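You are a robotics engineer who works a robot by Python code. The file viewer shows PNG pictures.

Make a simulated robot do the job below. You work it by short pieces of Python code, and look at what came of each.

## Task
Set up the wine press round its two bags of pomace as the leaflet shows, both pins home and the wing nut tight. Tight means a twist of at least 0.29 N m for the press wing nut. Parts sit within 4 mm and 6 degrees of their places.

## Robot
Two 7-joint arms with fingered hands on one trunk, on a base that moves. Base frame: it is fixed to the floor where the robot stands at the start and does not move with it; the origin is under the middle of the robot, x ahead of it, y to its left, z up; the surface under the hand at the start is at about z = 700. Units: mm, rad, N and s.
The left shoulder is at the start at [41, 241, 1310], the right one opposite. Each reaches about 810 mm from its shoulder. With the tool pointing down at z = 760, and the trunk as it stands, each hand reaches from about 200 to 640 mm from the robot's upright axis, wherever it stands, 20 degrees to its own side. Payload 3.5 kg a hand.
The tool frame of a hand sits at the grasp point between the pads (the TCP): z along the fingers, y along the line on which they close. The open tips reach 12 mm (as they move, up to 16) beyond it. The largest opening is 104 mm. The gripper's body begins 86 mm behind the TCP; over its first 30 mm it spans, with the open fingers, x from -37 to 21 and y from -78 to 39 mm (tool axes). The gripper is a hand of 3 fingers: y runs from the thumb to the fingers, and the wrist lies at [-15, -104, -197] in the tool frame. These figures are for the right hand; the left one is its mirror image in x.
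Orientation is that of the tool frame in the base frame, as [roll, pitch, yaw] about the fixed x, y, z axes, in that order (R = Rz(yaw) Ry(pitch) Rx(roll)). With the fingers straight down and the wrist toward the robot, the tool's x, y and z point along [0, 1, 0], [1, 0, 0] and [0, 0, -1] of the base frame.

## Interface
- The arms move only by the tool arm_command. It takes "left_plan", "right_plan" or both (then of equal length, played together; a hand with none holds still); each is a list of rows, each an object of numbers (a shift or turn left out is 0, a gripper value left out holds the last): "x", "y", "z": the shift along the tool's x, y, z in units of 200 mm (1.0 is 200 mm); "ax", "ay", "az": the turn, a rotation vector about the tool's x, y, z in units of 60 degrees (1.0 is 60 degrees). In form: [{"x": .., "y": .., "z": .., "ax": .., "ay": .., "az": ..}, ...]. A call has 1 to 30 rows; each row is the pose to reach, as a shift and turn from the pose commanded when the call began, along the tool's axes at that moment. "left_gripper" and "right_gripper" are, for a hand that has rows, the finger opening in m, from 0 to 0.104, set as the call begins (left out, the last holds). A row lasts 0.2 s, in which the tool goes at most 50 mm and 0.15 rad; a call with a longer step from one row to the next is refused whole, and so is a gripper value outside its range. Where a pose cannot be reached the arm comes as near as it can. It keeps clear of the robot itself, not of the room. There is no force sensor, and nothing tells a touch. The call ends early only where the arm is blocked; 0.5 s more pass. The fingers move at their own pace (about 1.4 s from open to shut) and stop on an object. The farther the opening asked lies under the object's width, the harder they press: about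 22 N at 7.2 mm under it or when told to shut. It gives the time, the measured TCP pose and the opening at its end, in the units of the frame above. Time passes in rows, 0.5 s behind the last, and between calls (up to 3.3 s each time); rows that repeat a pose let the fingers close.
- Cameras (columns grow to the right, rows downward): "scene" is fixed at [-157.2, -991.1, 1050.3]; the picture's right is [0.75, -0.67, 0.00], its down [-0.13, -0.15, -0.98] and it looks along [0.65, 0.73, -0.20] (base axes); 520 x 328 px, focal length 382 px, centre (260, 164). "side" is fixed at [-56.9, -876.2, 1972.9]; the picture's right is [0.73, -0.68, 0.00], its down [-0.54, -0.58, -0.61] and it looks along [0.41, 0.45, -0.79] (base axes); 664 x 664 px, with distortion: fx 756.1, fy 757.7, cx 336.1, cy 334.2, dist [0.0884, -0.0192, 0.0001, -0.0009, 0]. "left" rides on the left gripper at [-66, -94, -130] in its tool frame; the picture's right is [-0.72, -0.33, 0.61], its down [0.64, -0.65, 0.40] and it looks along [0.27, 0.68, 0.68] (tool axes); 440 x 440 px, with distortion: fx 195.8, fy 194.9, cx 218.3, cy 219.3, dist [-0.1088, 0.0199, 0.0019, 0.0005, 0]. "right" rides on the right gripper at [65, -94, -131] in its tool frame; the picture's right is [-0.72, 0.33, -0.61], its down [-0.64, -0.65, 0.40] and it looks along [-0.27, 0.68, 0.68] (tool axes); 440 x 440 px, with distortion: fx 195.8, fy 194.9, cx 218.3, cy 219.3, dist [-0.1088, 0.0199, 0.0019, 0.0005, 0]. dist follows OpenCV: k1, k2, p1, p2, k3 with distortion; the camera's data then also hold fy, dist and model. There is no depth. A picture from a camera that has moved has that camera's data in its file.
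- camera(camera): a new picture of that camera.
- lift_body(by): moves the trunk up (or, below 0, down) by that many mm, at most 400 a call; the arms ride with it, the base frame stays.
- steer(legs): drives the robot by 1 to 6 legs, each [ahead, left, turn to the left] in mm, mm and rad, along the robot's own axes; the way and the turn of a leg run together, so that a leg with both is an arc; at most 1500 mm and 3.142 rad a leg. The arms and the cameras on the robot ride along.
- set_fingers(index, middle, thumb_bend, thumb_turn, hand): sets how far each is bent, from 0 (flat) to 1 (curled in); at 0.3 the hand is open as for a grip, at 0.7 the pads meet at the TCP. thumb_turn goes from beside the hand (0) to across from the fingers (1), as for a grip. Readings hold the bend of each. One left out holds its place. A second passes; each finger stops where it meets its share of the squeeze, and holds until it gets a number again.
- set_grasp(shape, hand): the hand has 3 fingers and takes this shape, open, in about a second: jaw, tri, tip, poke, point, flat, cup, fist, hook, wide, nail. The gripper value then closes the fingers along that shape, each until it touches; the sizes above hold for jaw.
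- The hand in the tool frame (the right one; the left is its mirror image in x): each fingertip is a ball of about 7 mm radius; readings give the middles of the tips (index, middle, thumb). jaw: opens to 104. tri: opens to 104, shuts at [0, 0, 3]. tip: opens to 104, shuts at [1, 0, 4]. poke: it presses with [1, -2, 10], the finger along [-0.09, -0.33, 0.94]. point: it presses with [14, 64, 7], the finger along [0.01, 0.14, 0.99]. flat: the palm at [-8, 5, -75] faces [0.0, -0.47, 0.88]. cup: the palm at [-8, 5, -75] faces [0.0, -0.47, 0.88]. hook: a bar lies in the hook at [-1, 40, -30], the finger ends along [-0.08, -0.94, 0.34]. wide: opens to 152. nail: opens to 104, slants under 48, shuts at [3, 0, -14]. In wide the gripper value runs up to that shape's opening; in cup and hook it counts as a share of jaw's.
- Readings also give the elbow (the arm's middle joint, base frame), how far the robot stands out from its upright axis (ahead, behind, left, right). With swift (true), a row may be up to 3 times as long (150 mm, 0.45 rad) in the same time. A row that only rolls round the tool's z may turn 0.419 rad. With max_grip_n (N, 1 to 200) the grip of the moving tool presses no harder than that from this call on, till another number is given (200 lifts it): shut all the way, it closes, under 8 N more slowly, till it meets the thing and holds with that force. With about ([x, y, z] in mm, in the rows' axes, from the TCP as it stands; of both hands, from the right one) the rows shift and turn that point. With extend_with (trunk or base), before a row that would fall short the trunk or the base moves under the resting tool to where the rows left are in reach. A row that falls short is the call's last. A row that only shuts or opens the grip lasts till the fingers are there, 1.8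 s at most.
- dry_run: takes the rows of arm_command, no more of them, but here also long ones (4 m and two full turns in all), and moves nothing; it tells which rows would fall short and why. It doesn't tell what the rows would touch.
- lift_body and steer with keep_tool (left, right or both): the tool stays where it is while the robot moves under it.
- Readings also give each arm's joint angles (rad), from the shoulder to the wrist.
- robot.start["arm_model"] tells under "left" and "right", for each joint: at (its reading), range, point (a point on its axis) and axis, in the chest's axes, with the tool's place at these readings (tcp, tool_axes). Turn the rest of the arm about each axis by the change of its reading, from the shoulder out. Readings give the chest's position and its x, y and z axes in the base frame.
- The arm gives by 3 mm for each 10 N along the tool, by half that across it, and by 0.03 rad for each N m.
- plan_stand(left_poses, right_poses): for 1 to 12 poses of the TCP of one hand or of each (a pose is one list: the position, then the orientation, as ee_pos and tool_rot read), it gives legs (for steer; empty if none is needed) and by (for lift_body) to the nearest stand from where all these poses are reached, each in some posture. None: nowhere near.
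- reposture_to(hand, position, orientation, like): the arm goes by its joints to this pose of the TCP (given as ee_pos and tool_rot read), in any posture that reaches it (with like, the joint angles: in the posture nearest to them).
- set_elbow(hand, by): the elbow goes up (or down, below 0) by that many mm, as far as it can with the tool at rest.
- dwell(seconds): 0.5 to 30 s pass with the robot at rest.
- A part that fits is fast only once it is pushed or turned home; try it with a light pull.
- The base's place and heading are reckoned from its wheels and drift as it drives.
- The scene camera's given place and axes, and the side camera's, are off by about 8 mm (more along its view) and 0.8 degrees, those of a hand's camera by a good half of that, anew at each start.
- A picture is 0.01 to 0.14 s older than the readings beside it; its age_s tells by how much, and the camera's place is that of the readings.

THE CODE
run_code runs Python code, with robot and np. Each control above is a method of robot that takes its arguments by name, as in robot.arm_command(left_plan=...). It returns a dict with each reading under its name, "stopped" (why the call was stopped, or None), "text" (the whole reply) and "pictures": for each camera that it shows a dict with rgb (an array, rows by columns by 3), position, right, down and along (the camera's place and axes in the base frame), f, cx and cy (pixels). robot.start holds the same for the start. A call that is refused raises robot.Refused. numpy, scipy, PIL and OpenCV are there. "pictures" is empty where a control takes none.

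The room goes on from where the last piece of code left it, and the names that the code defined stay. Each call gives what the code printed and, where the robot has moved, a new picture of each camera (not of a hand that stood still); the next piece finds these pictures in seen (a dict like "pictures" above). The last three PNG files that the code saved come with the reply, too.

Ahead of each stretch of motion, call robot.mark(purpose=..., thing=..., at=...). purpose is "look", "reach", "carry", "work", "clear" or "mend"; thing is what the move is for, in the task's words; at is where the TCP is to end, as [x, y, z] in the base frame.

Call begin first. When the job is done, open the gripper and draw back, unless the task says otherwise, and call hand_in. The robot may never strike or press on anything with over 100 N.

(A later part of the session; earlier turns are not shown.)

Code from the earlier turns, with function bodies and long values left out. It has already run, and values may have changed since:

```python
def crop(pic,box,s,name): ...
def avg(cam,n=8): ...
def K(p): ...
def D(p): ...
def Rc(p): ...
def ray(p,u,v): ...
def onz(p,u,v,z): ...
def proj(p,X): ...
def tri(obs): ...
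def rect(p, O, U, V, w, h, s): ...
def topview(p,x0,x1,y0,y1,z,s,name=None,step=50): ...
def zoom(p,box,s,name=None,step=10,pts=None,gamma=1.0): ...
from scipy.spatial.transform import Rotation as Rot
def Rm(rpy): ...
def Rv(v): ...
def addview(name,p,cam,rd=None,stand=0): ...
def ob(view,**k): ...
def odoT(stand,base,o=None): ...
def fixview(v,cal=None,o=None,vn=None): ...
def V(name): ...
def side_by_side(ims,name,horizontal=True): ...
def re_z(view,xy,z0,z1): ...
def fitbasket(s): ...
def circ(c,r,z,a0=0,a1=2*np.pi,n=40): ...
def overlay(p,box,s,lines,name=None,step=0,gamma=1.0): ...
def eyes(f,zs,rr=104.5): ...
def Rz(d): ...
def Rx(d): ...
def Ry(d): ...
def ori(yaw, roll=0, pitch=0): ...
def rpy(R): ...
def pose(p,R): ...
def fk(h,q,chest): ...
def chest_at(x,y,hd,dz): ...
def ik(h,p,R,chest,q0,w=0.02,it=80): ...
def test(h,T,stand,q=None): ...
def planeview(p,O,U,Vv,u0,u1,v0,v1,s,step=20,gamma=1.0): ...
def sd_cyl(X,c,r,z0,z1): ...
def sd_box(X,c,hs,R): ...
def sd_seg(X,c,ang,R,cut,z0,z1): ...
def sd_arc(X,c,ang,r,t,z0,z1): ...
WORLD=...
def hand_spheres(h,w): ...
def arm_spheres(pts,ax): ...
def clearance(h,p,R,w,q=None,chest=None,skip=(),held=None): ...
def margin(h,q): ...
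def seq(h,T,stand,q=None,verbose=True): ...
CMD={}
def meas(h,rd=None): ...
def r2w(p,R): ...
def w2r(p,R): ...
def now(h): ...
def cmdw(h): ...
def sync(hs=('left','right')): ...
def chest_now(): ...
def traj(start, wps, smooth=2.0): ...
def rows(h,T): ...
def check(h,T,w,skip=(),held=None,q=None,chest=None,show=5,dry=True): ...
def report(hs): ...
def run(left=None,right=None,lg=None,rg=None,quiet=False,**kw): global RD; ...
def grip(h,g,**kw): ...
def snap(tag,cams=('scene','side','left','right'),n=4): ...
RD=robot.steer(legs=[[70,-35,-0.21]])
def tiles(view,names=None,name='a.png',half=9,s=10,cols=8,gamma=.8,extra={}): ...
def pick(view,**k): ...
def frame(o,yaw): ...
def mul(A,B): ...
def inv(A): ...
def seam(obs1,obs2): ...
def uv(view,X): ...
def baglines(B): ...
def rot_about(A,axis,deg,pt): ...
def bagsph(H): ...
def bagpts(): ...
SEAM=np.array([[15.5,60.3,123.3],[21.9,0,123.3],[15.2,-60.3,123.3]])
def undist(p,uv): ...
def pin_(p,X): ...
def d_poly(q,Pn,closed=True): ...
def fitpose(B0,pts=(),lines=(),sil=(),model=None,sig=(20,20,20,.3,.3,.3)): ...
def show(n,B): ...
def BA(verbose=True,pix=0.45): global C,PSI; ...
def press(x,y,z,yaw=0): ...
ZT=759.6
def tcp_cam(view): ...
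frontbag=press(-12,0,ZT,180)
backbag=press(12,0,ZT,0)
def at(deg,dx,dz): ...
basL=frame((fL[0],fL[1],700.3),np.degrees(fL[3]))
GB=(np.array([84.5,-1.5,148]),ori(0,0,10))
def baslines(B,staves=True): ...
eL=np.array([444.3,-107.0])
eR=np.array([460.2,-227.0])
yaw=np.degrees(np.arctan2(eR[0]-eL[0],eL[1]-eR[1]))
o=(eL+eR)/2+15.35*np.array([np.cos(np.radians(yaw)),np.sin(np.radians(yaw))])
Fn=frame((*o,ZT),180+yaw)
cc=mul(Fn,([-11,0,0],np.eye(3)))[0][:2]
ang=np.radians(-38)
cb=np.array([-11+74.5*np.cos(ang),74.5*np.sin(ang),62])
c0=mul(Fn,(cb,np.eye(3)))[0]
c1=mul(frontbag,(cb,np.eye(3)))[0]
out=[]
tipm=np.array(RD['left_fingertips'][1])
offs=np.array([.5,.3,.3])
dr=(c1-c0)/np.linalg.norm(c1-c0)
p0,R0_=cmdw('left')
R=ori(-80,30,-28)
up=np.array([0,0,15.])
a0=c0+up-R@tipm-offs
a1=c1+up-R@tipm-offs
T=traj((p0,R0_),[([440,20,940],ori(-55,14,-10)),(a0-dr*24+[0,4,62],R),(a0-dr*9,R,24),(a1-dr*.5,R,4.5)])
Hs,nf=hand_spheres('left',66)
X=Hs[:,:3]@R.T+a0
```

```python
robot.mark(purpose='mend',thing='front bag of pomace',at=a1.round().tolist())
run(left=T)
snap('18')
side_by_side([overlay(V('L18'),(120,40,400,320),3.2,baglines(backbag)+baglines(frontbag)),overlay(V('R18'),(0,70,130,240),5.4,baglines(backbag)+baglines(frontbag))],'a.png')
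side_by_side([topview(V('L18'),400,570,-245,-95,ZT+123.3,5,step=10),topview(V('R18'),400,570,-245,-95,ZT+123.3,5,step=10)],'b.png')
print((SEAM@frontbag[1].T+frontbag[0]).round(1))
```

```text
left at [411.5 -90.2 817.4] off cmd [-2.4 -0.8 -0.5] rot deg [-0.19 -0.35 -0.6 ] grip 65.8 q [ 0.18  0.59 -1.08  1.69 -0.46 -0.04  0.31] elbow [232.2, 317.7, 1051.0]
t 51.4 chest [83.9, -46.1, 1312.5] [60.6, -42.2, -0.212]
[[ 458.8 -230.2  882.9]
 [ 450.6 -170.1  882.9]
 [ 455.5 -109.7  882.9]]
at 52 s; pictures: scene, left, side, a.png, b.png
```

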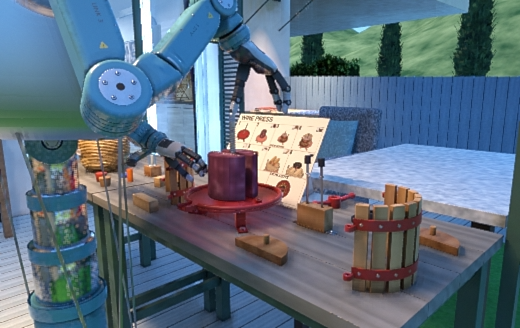

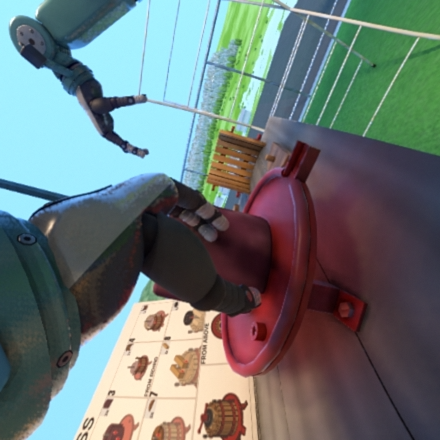

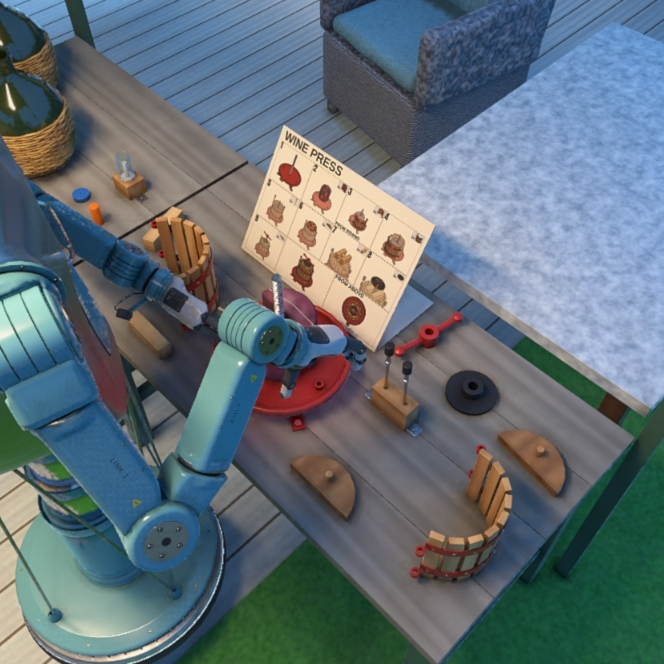

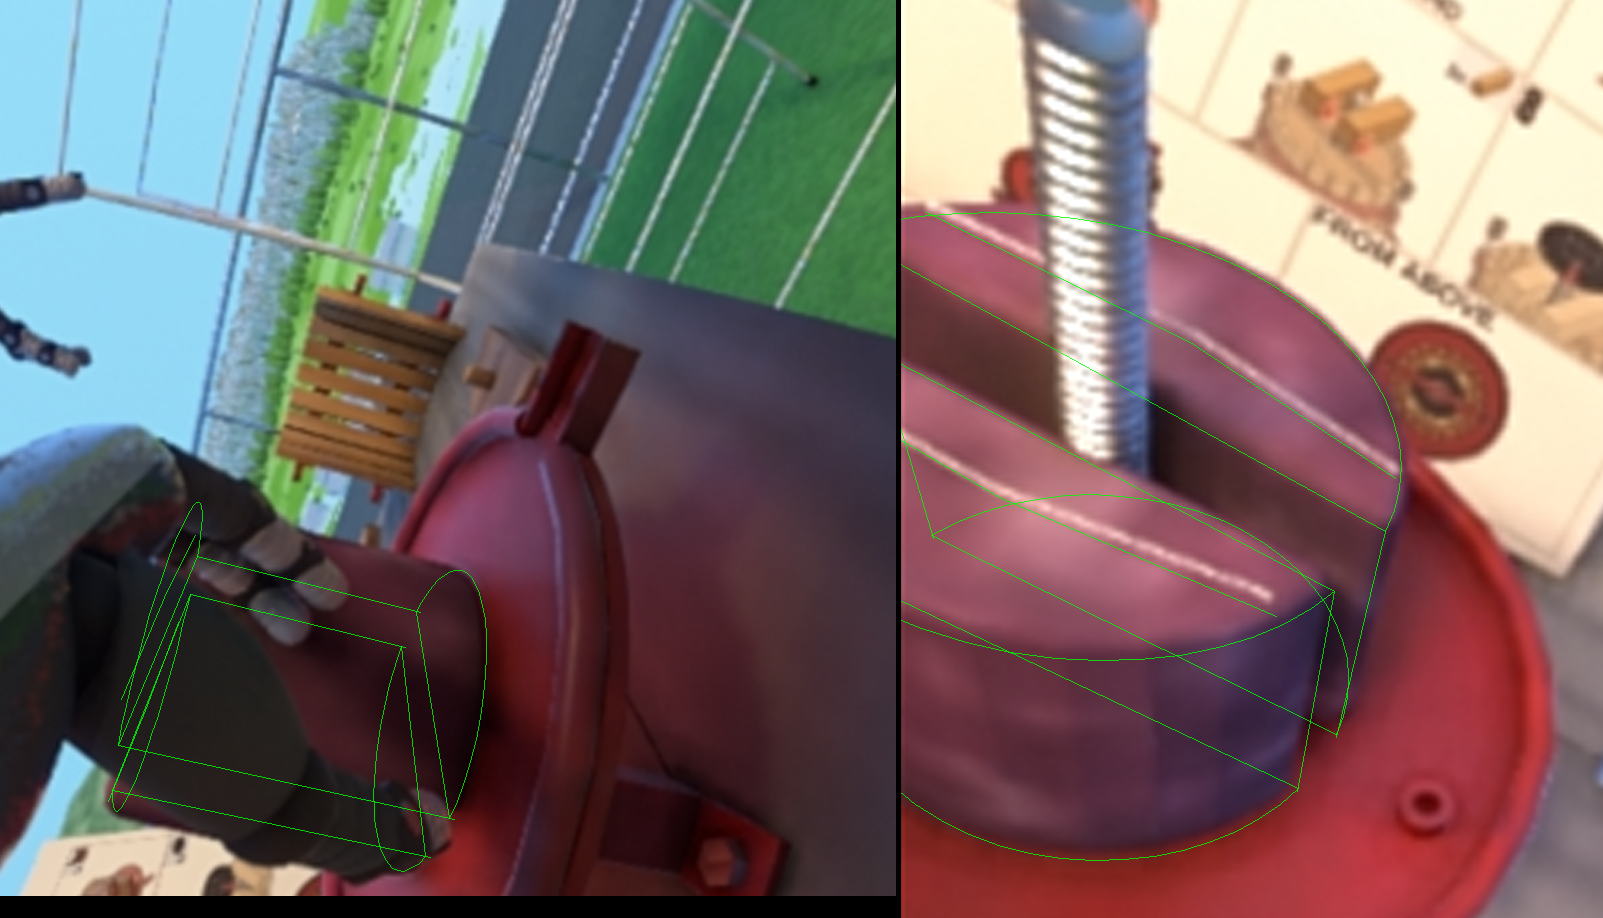

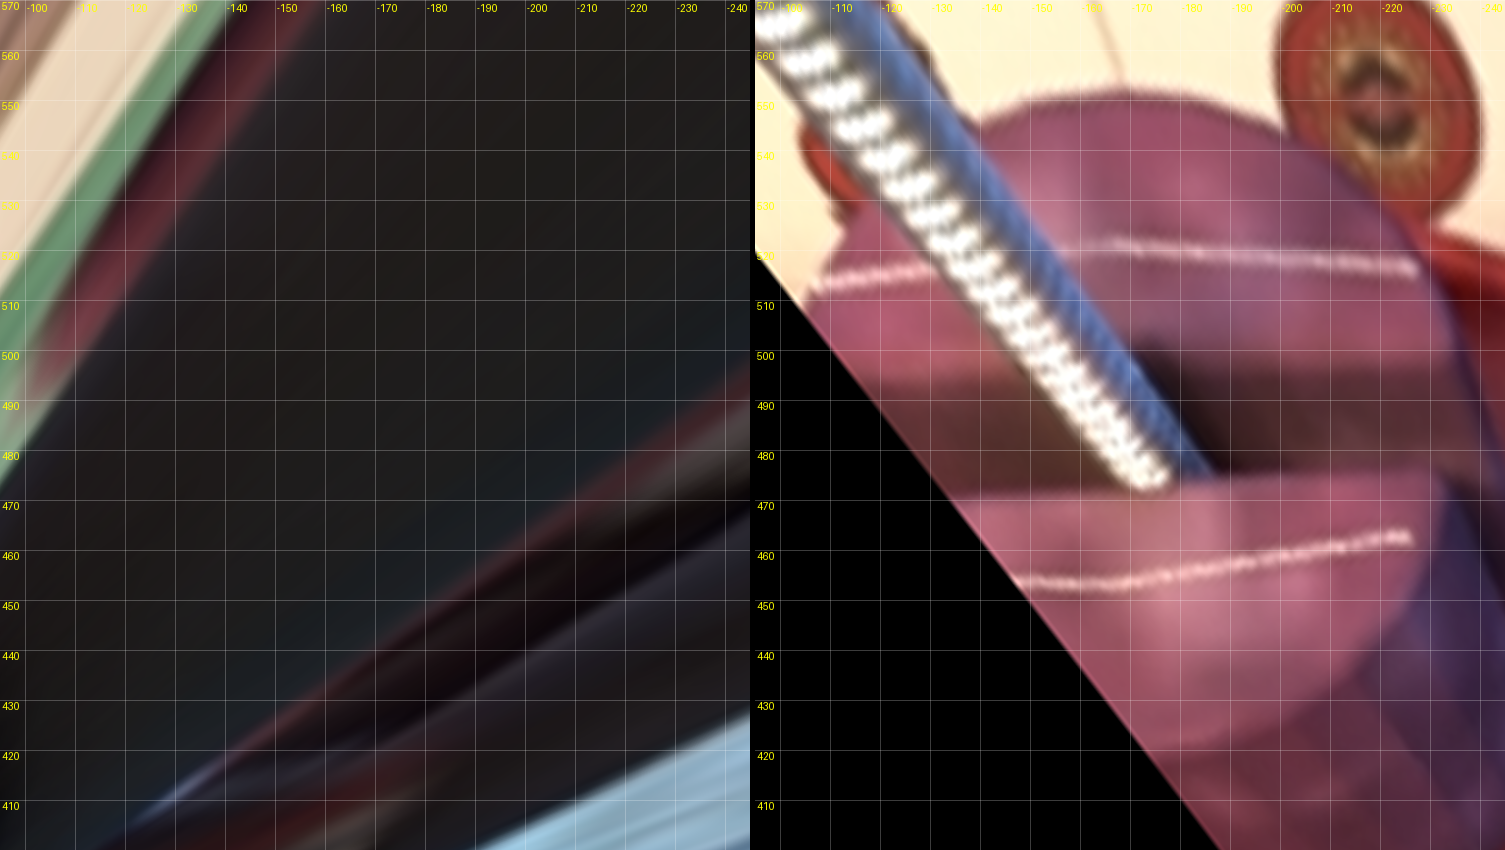

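```python
Fn=frame((473.5,-166.2,ZT),183.0); cc=mul(Fn,([-11,0,0],np.eye(3)))[0][:2]
WORLD['bagF']=lambda X:sd_seg(X,cc,183,67.5,11,ZT,ZT+123)
for angd in(-56,-62):
  for zz in(95,105,112):
    for R in(ori(-80,30,-28),ori(-80,24,-38),ori(-85,15,-42)):
        ang=np.radians(angd); c0=mul(Fn,([-11+74.3*np.cos(ang),74.3*np.sin(ang),zz],np.eye(3)))[0]
        a0=c0-R@tipm; X=Hs[:,:3]@R.T+a0; d=(WORLD['bagF'](X)-Hs[:,3])
        cl=clearance('left',a0,R,66)
        print(angd,zz,c0.round(0),d[[30,32,34,36,38,15,19]].round(1),round(cl[('hand','basL')]),round(cl[('fingers','rim')]),round(cl[('fingers','spindle')]))
```

```text
-56 95 [ 440. -106.  855.] [-0.4  1.5  3.3  5.4 10.2  8.1 15.5] 33 39 61
-56 95 [ 440. -106.  855.] [-0.3  2.2  4.8  7.4 13.1  8.7 17.1] 6 27 61
-56 95 [ 440. -106.  855.] [-0.3  2.   4.4  6.9 12.4 10.3 18.2] -3 22 61
-56 105 [ 440. -106.  865.] [-0.4  1.5  3.3  5.7 14.8  8.1 15.5] 42 49 61
-56 105 [ 440. -106.  865.] [-0.3  2.2  4.8  7.6 17.1  8.7 17.1] 16 37 61
-56 105 [ 440. -106.  865.] [-0.3  2.   4.4  7.1 16.5 10.3 18.2] 6 32 61
-56 112 [ 440. -106.  872.] [-0.4  1.5  4.   8.6 19.7  8.1 15.5] 49 56 61
-56 112 [ 440. -106.  872.] [-0.3  2.2  5.3 10.1 21.5  8.7 17.1] 23 44 61
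-56 112 [ 440. -106.  872.] [-0.3  2.   5.   9.7 21.1 10.3 18.2] 13 39 61
-62 95 [ 446. -102.  855.] [-0.4  1.2  3.   4.8  9.4  6.7 13.7] 30 40 61
-62 95 [ 446. -102.  855.] [-0.4  2.2  4.7  7.2 12.8  7.3 15.5] 5 27 61
-62 95 [ 446. -102.  855.] [-0.3  2.1  4.6  7.2 12.8  8.9 16.8] -3 22 61
-62 105 [ 446. -102.  865.] [-0.4  1.2  3.   5.2 14.1  6.7 13.7] 40 50 61
-62 105 [ 446. -102.  865.] [-0.4  2.2  4.7  7.5 16.8  7.3 15.5] 15 37 61
-62 105 [ 446. -102.  865.] [-0.3  2.1  4.6  7.4 16.8  8.9 16.8] 7 32 61
-62 112 [ 446. -102.  872.] [-0.4  1.2  3.7  8.1 19.1  6.7 13.7] 47 57 61
-62 112 [ 446. -102.  872.] [-0.4  2.2  5.2 10.  21.3  7.3 15.5] 22 44 61
-62 112 [ 446. -102.  872.] [-0.3  2.1  5.2  9.9 21.3  8.9 16.8] 14 39 61
at 52 s; pictures: none, as the robot has not moved
```

```python
R=ori(-80,30,-28)
def onarc(angd,gap,zz): 
    a=np.radians(angd); return mul(Fn,([-11+(74.3+gap)*np.cos(a),(74.3+gap)*np.sin(a),zz],np.eye(3)))[0]-R@tipm-offs
e=onarc(-59,0,107)
T=traj(cmdw('left'),[(onarc(-41,7,85),R,10),(e+[-1,9,0],R,16),(e+[0,-2,0],R,4)],smooth=1.5)
robot.mark(purpose='mend',thing='front bag of pomace',at=T[-1][0].round().tolist())
run(left=T)
snap('19',['right','scene'])
side_by_side([topview(V('R18'),400,570,-245,-95,ZT+124,5,step=10),topview(V('R19'),400,570,-245,-95,ZT+124,5,step=10)],'b.png')
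```

```text
left at [433.2 -69.1 846.9] off cmd [-0.6  1.3 -1. ] rot deg [-0.15 -0.28 -0.17] grip 65.4 q [ 0.28  0.71 -1.13  1.79 -0.39 -0.09  0.35] elbow [258.2, 341.1, 1070.8]
t 53.6 chest [84.2, -46.0, 1312.5] [60.6, -42.2, -0.212]
at 54 s; pictures: scene, left, side, b.png
```

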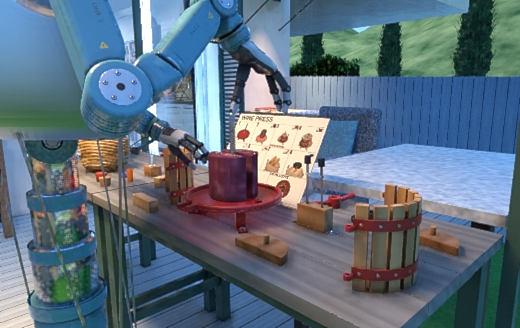

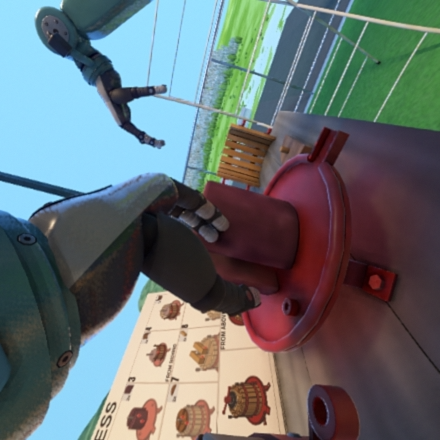

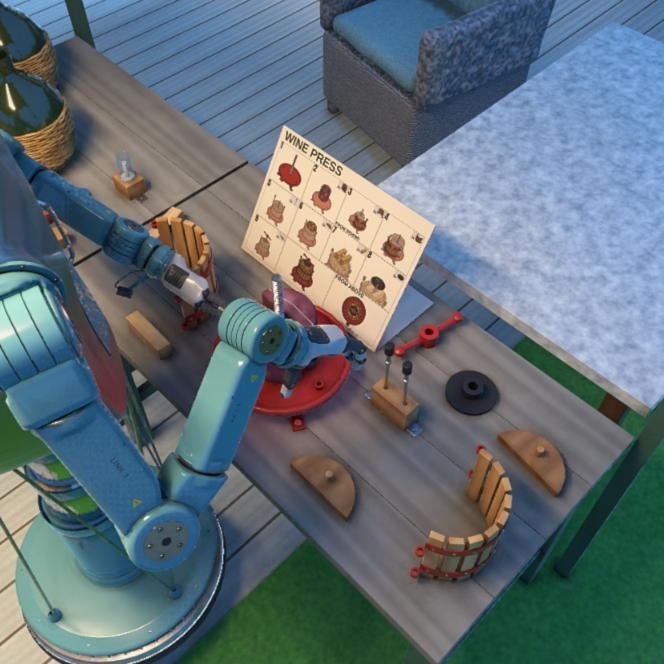

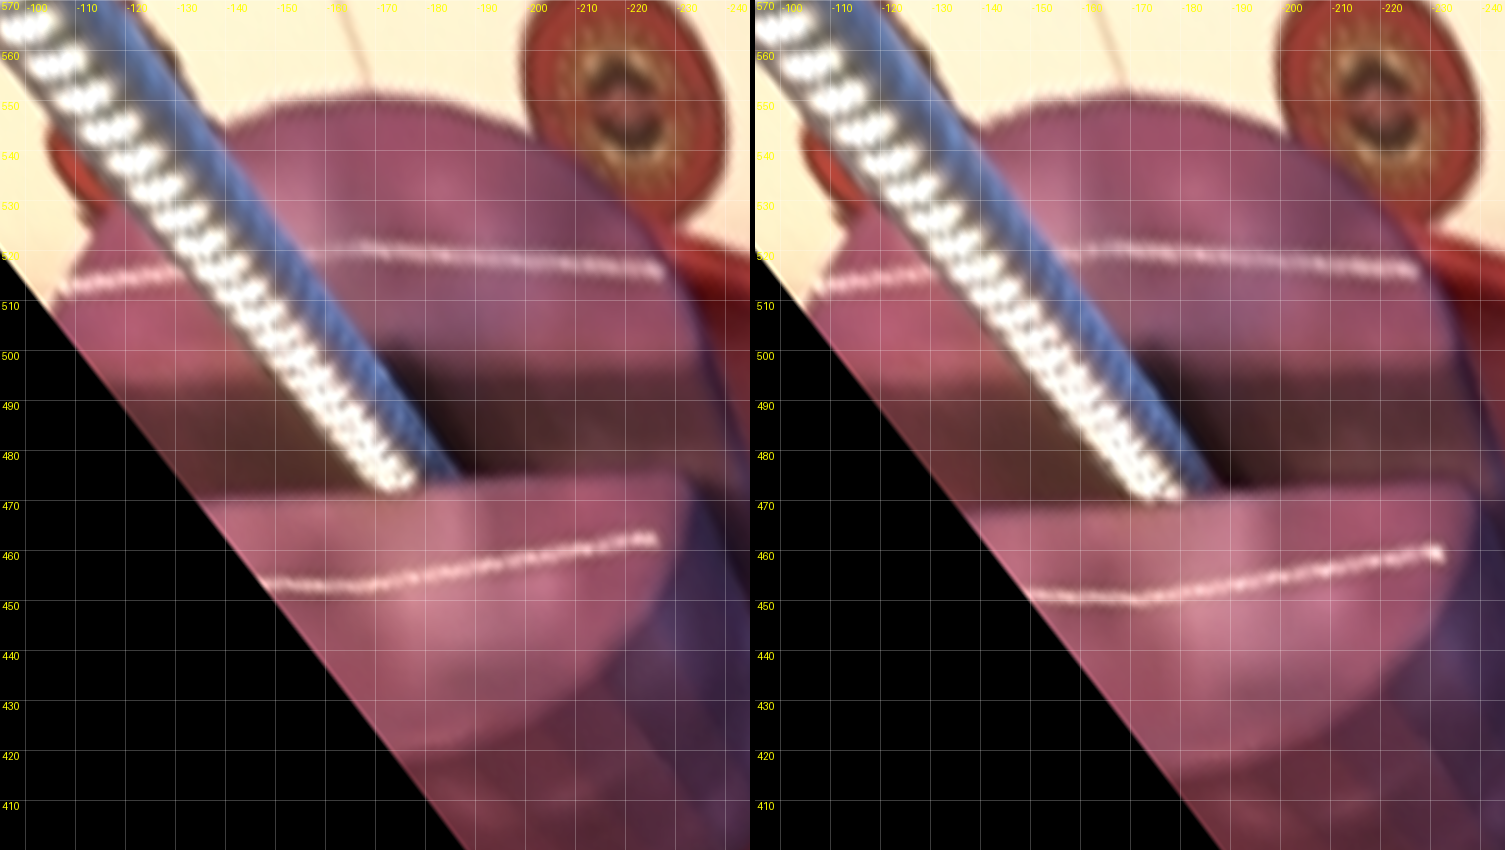

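```python
g=mul(basL,GB); pre=(g[0]+[0,0,36],g[1]); p0,R0_=cmdw('left')
T=traj((p0,R0_),[(p0+[-6,12,10],R0_,14),([445,0,915],ori(-62,18,-14)),([500,80,905],ori(-30,3,6)),pre])
check('left',T,60,show=6,dry=False)
robot.mark(purpose='reach',thing='back basket half',at=g[0].round().tolist())
run(left=T,lg=66)
snap('20')
side_by_side([topview(V('R20'),400,570,-245,-95,ZT+124,5,step=10),topview(V('L20'),400,570,-245,-95,ZT+124,5,step=10)],'b.png')
overlay(V('L20'),(150,120,440,440),3.2,baslines(basL),'a.png')
```

```text
left 14 rows; ik err 0.0 margin 0.29 q [ 0.52  0.89 -0.94  1.95  0.56 -1.15  0.76] [('fingers-bagF', 3, 0), ('fingers-basL', 26, 13), ('fingers-bagB', 38, 3), ('hand-basL', 45, 0), ('fingers-rim', 54, 0), ('fingers-spindle', 65, 0)]
left at [514.3 100.7 884.1] off cmd [-0.7 -0.2 -0.2] rot deg [-0.15 -0.06  0.18] grip 67.8 q [ 0.54  0.9  -0.96  1.96  0.56 -1.14  0.78] elbow [310.1, 377.4, 1133.9]
t 56.9 chest [85.4, -46.2, 1310.6] [60.6, -42.2, -0.212]
at 57 s; pictures: scene, left, side, b.png, a.png
```

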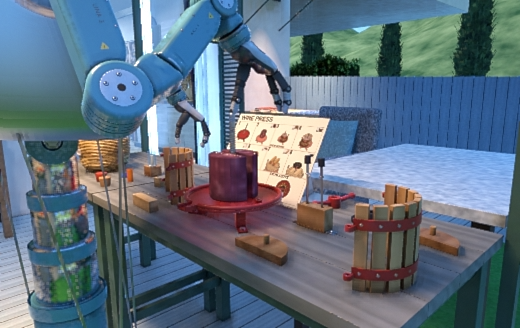

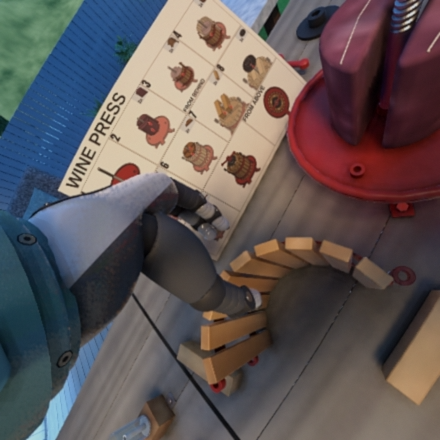

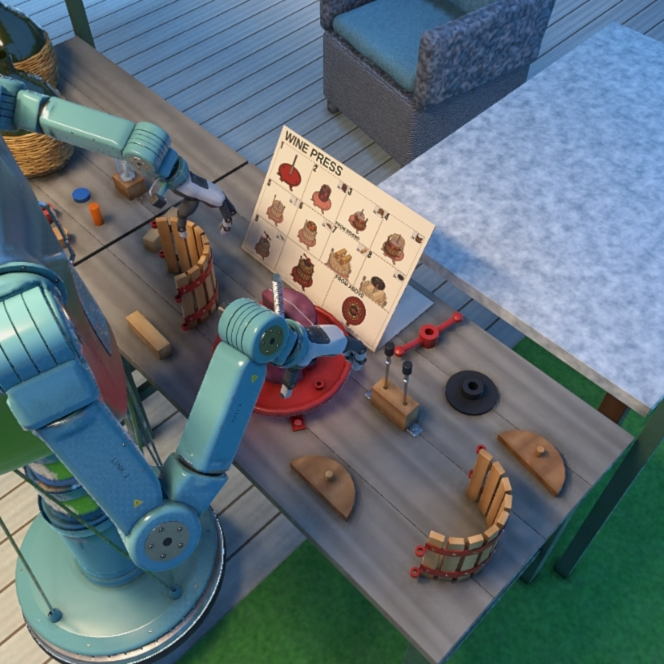

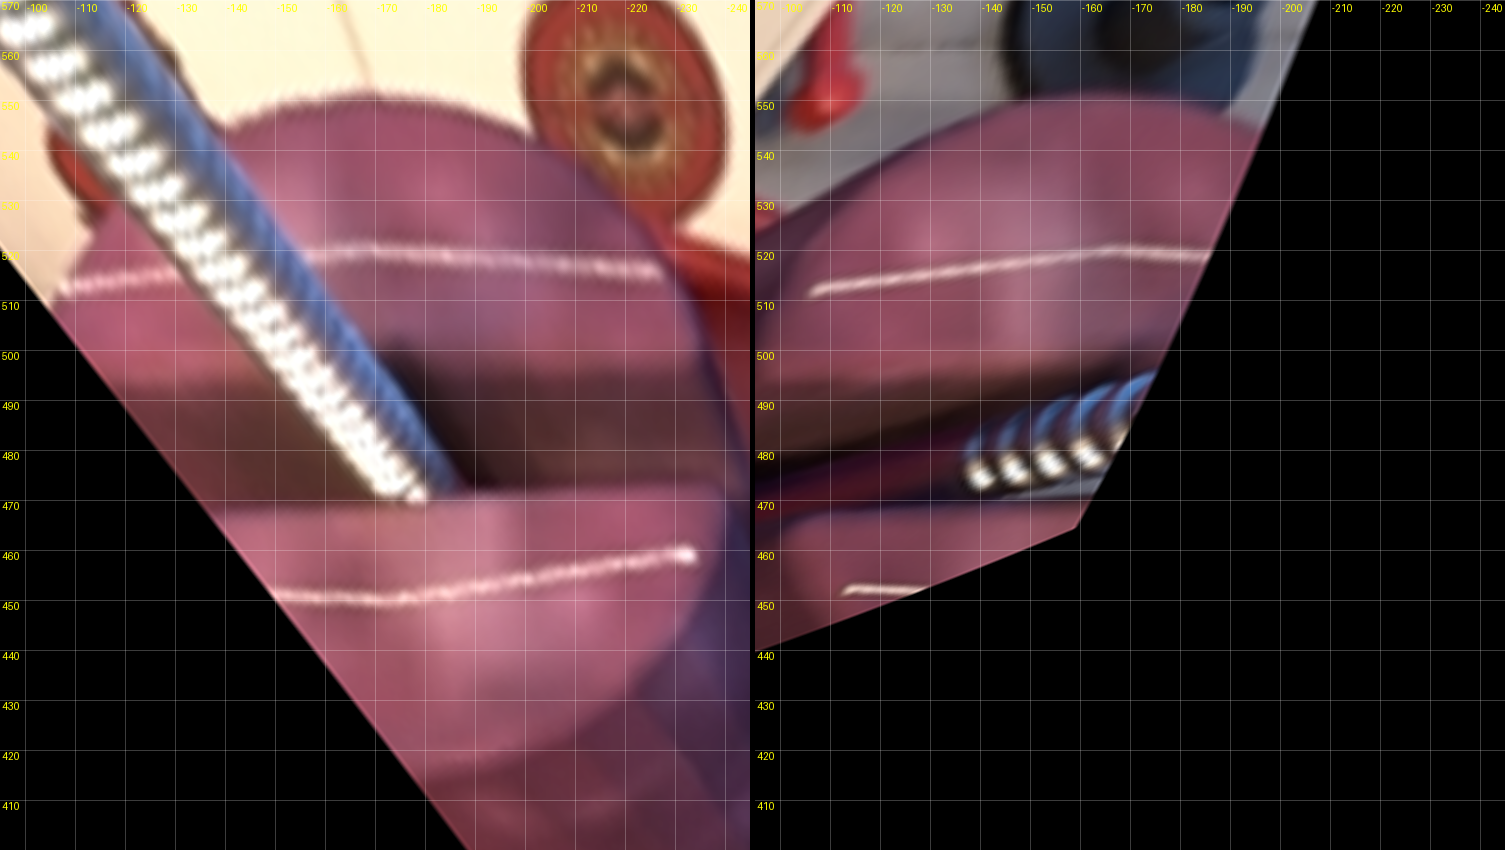

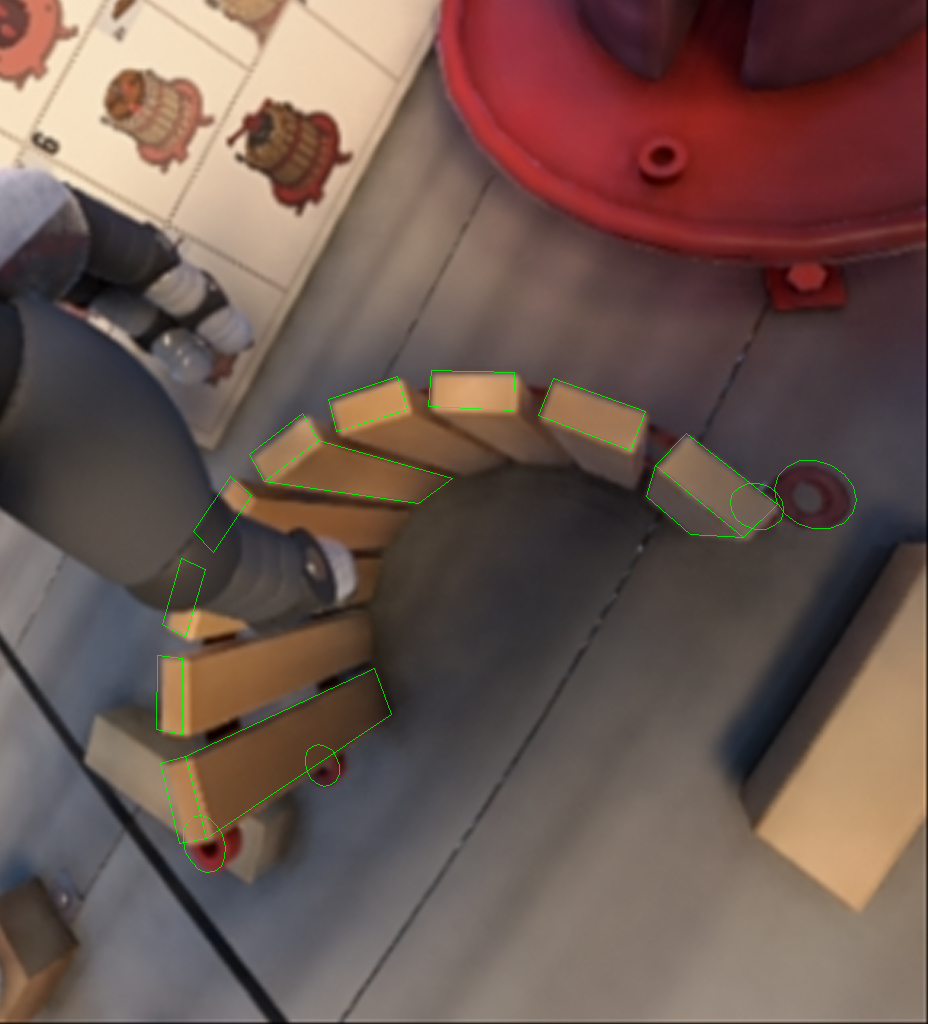

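```python
Fn=frame((471,-172.3,ZT),183.4); cc=mul(Fn,([-11,0,0],np.eye(3)))[0][:2]
WORLD['bagF']=lambda X:sd_seg(X,cc,183.4,67.5,11,ZT,ZT+123)
sync(['right']); CMD['right']=((meas('right')[0]+w2r(*tcp_cam('R20'))[0])/2,CMD['right'][1])
tipr=np.array(RD['right_fingertips'][1]); R=ori(72,-26,-30)
a=np.radians(43); c0=mul(Fn,([-11+74.3*np.cos(a),74.3*np.sin(a),88],np.eye(3)))[0]; a0=c0-R@tipr; dr=np.array([.3,.954,0])
Hs,nf=hand_spheres('right',104); X=Hs[:,:3]@R.T+a0; print(c0,a0,(WORLD['bagF'](X)-Hs[:,3])[[30,32,34,36,38,15,19]].round(1))
T=traj(cmdw('right'),[([415,-345,900],ori(55,-20,-22)),(a0-dr*24+[0,0,8],R,30),(a0-dr*6,R,10)])
check('right',T,104,show=6)
```

```text
[ 430.742 -225.454  847.6  ] [ 416.351 -276.553  819.562] [-0.5  2.2  4.9  7.8 13.6  7.8 16.4]
right 17 rows; ik err 0.0 margin 0.12 q [ 0.11  0.5  -0.33  1.34  1.84 -1.05 -2.22] [('fingers-bagF', 5, 16), ('fingers-rim', 42, 16), ('fingers-tray', 48, 16), ('fingers-bagB', 51, 11), ('fingers-spindle', 67, 16), ('hand-bagF', 71, 16)]
dry: every row is in reach
right fingertips at the last pose, as now bent (base frame): [[416.0, -227.0, 841.0], [431.0, -230.0, 848.0], [414.0, -333.0, 792.0]]
at 57 s; pictures: scene, side
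```

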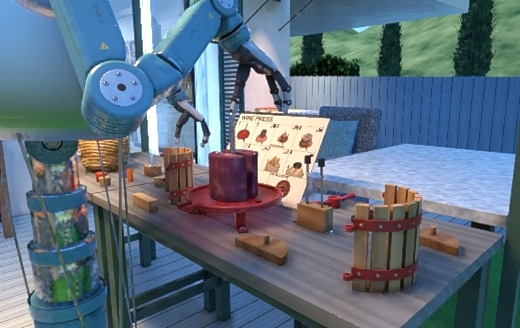

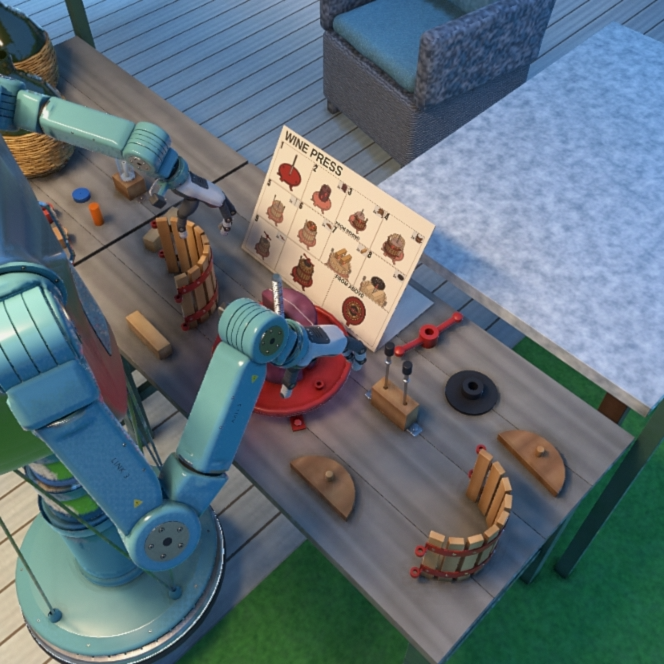

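```python
robot.mark(purpose='mend',thing='front bag of pomace',at=a0.round().tolist())
run(right=T)
snap('21')
side_by_side([topview(V('L20'),420,530,-175,-95,ZT+124,7,step=10),topview(V('L21'),420,530,-175,-95,ZT+124,7,step=10),topview(V('Sd21'),400,560,-260,-95,ZT+124,4.5,step=10)],'b.png')
P_=now('right'); tp=P_[0]+P_[1]@tipr; print(tp, WORLD['bagF'](tp[None])-7, tcp_cam('R21')[0])
side_by_side([overlay(V('R21'),(140,140,300,300),5,baglines(Fn)+[(tp[None],(255,255,0,255))]),overlay(V('S21'),(200,135,270,210),10,baglines(Fn)+[(tp[None],(255,255,0,255))])],'a.png')
```

```text
right at [ 414.6 -280.9  819.1] off cmd [ 0.   1.3 -0.5] rot deg [ 0.21 -0.02  0.22] grip 103.5 q [ 0.13  0.52 -0.38  1.33  1.89 -1.01 -2.23] elbow [70.5, -433.8, 1046.8]
t 60.8 chest [84.7, -47.9, 1309.5] [60.6, -42.2, -0.212]
[ 428.788 -229.882  847.33 ] [4.371] [ 413.932 -280.169  819.732]
at 61 s; pictures: scene, right, side, b.png, a.png
```

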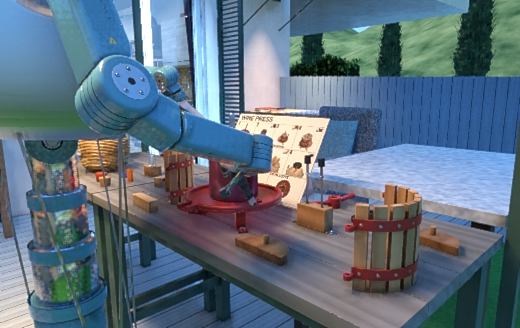

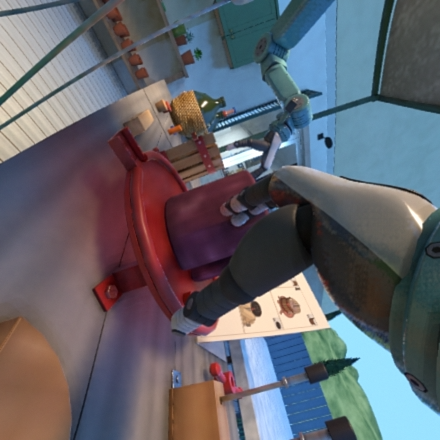

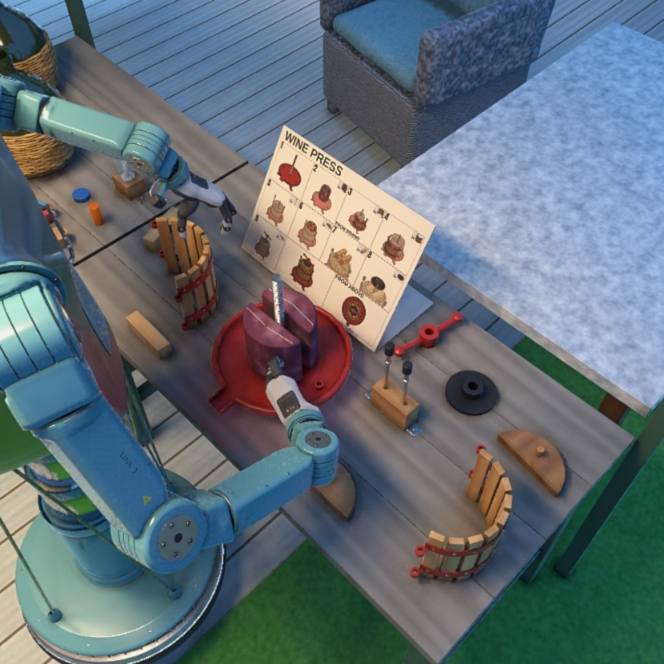

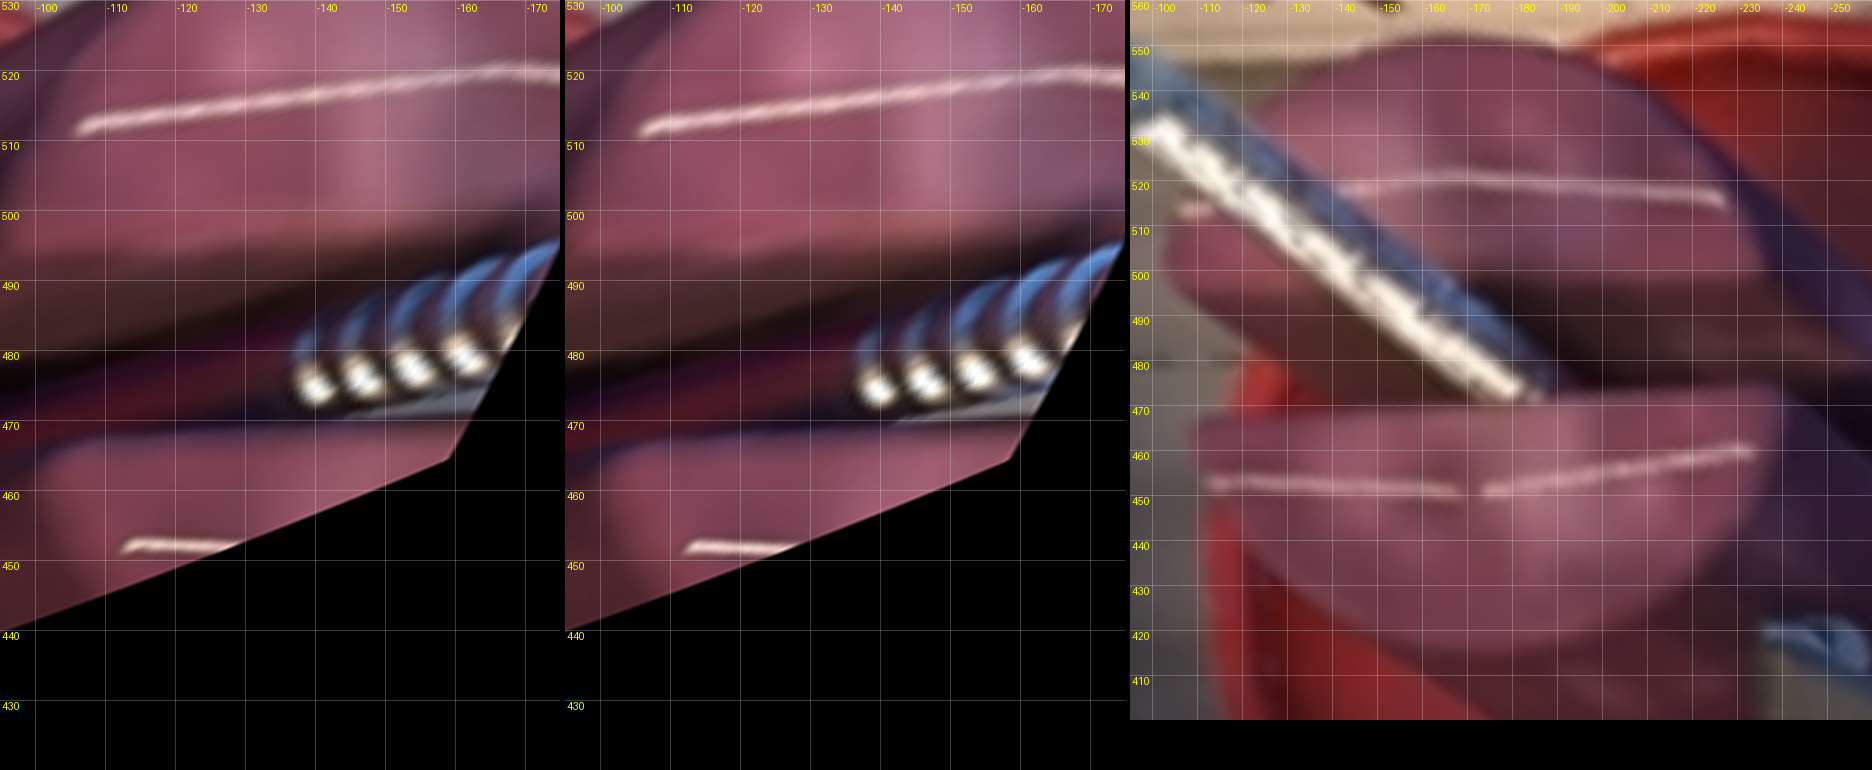

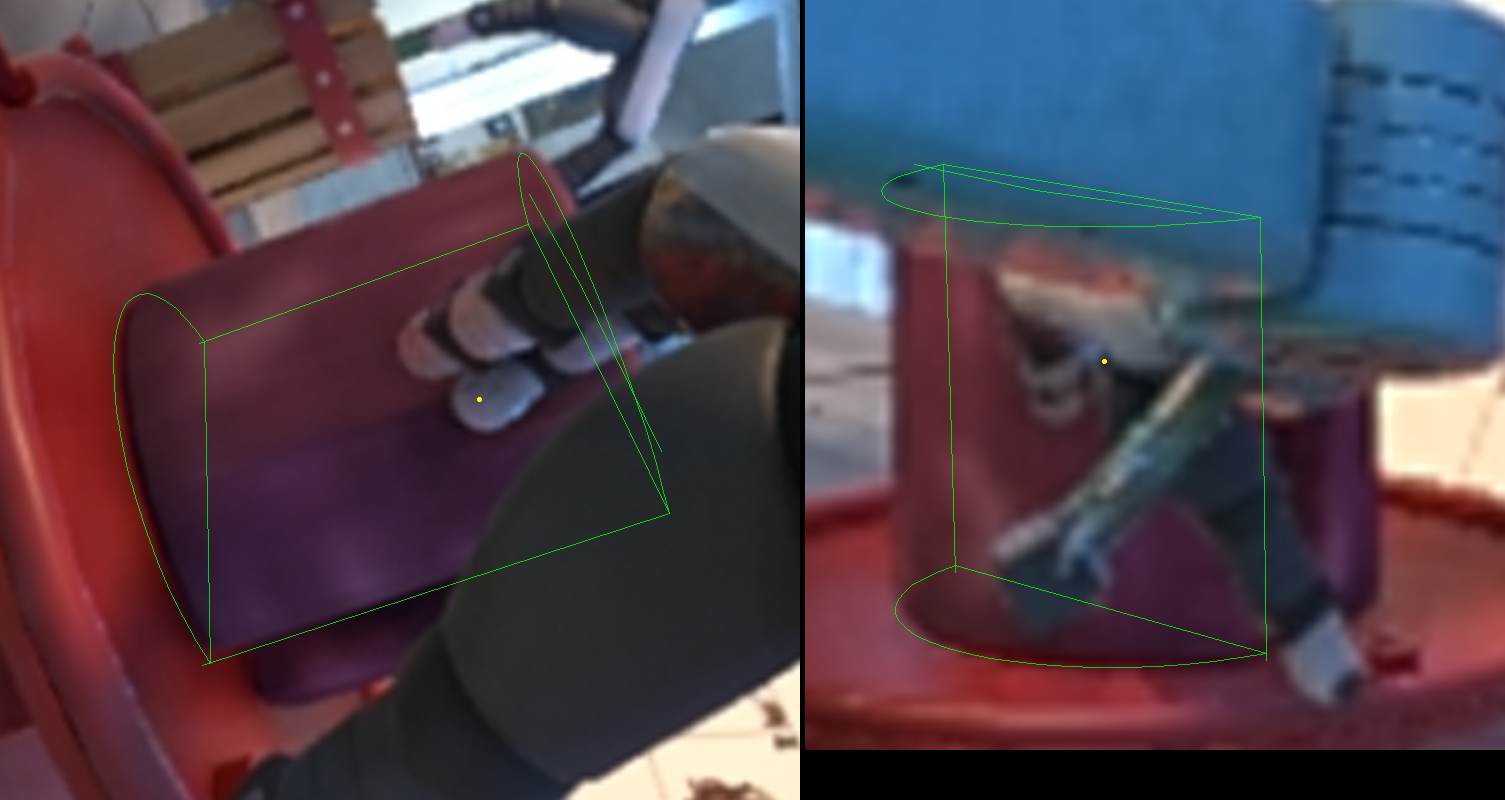

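```python
p0,R0_=cmdw('right')
run(right=traj((p0,R0_),[(p0+dr*6,R0_,3)],smooth=1))
snap('22',['left','side'])
side_by_side([topview(V('L22'),420,530,-175,-95,ZT+124,7,step=10),topview(V('Sd22'),400,560,-260,-95,ZT+124,4.5,step=10)],'b.png')
```

```text
right at [ 416.5 -276.8  820.4] off cmd [ 0.2 -0.3  0.8] rot deg [ 0.24 -0.09  0.07] grip 103.3 q [ 0.13  0.52 -0.39  1.34  1.88 -1.01 -2.23] elbow [68.5, -431.6, 1045.9]
t 62.1 chest [84.5, -48.2, 1309.5] [60.6, -42.2, -0.212]
at 62 s; pictures: scene, right, side, b.png
```

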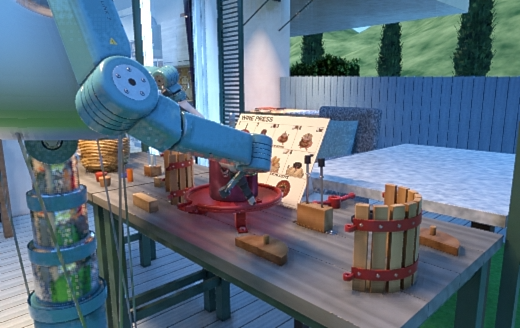

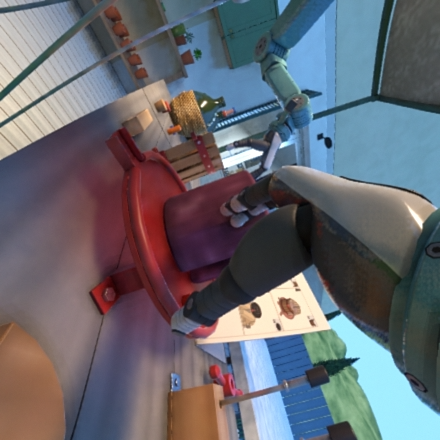

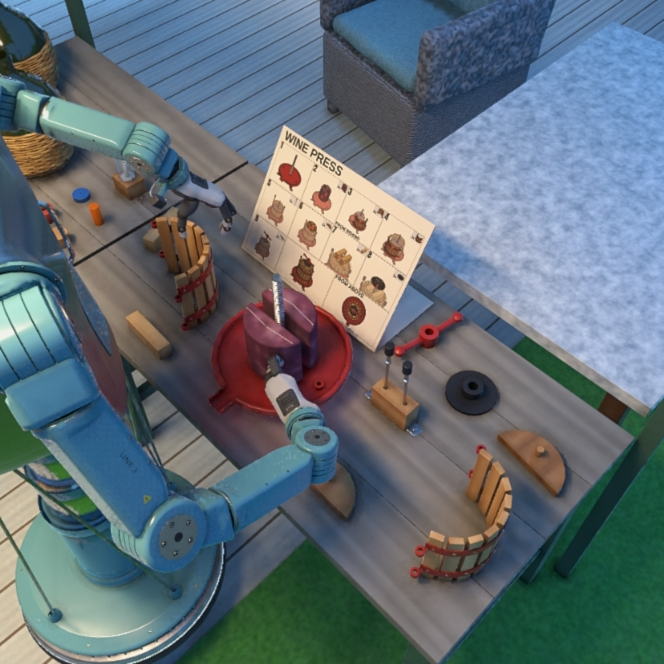

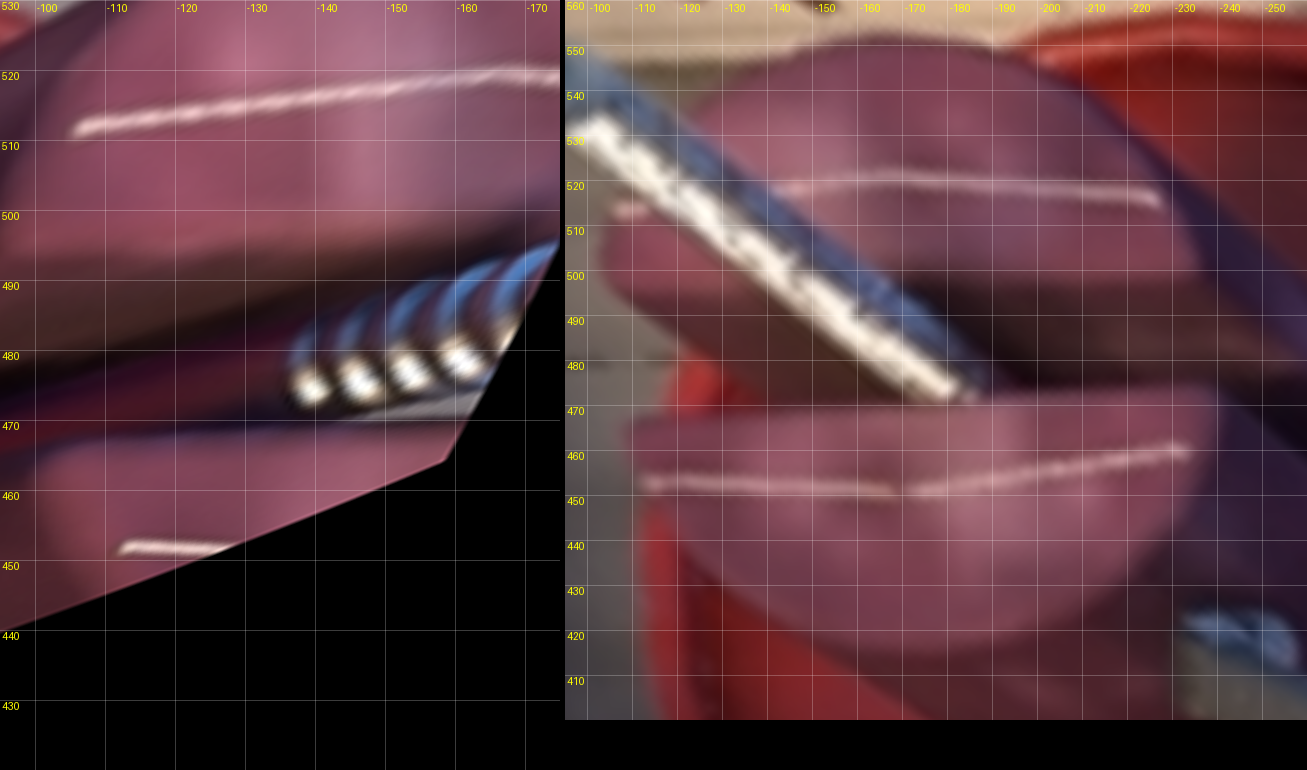

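```python
p0,R0_=cmdw('right')
run(right=traj((p0,R0_),[(p0+dr*4.5,R0_,2.5)],smooth=1))
snap('23',['left','side'])
side_by_side([topview(V('L23'),420,530,-175,-95,ZT+124,7,step=10),topview(V('Sd23'),400,560,-260,-95,ZT+124,4.5,step=10)],'b.png')
```

```text
right at [ 417.6 -275.6  819.3] off cmd [-0.1 -3.4 -0.3] rot deg [0.23 0.03 0.16] grip 103.6 q [ 0.13  0.51 -0.39  1.34  1.88 -1.   -2.22] elbow [66.7, -428.7, 1043.3]
t 63.2 chest [84.5, -48.3, 1309.4] [60.6, -42.2, -0.212]
at 64 s; pictures: scene, right, side, b.png
```

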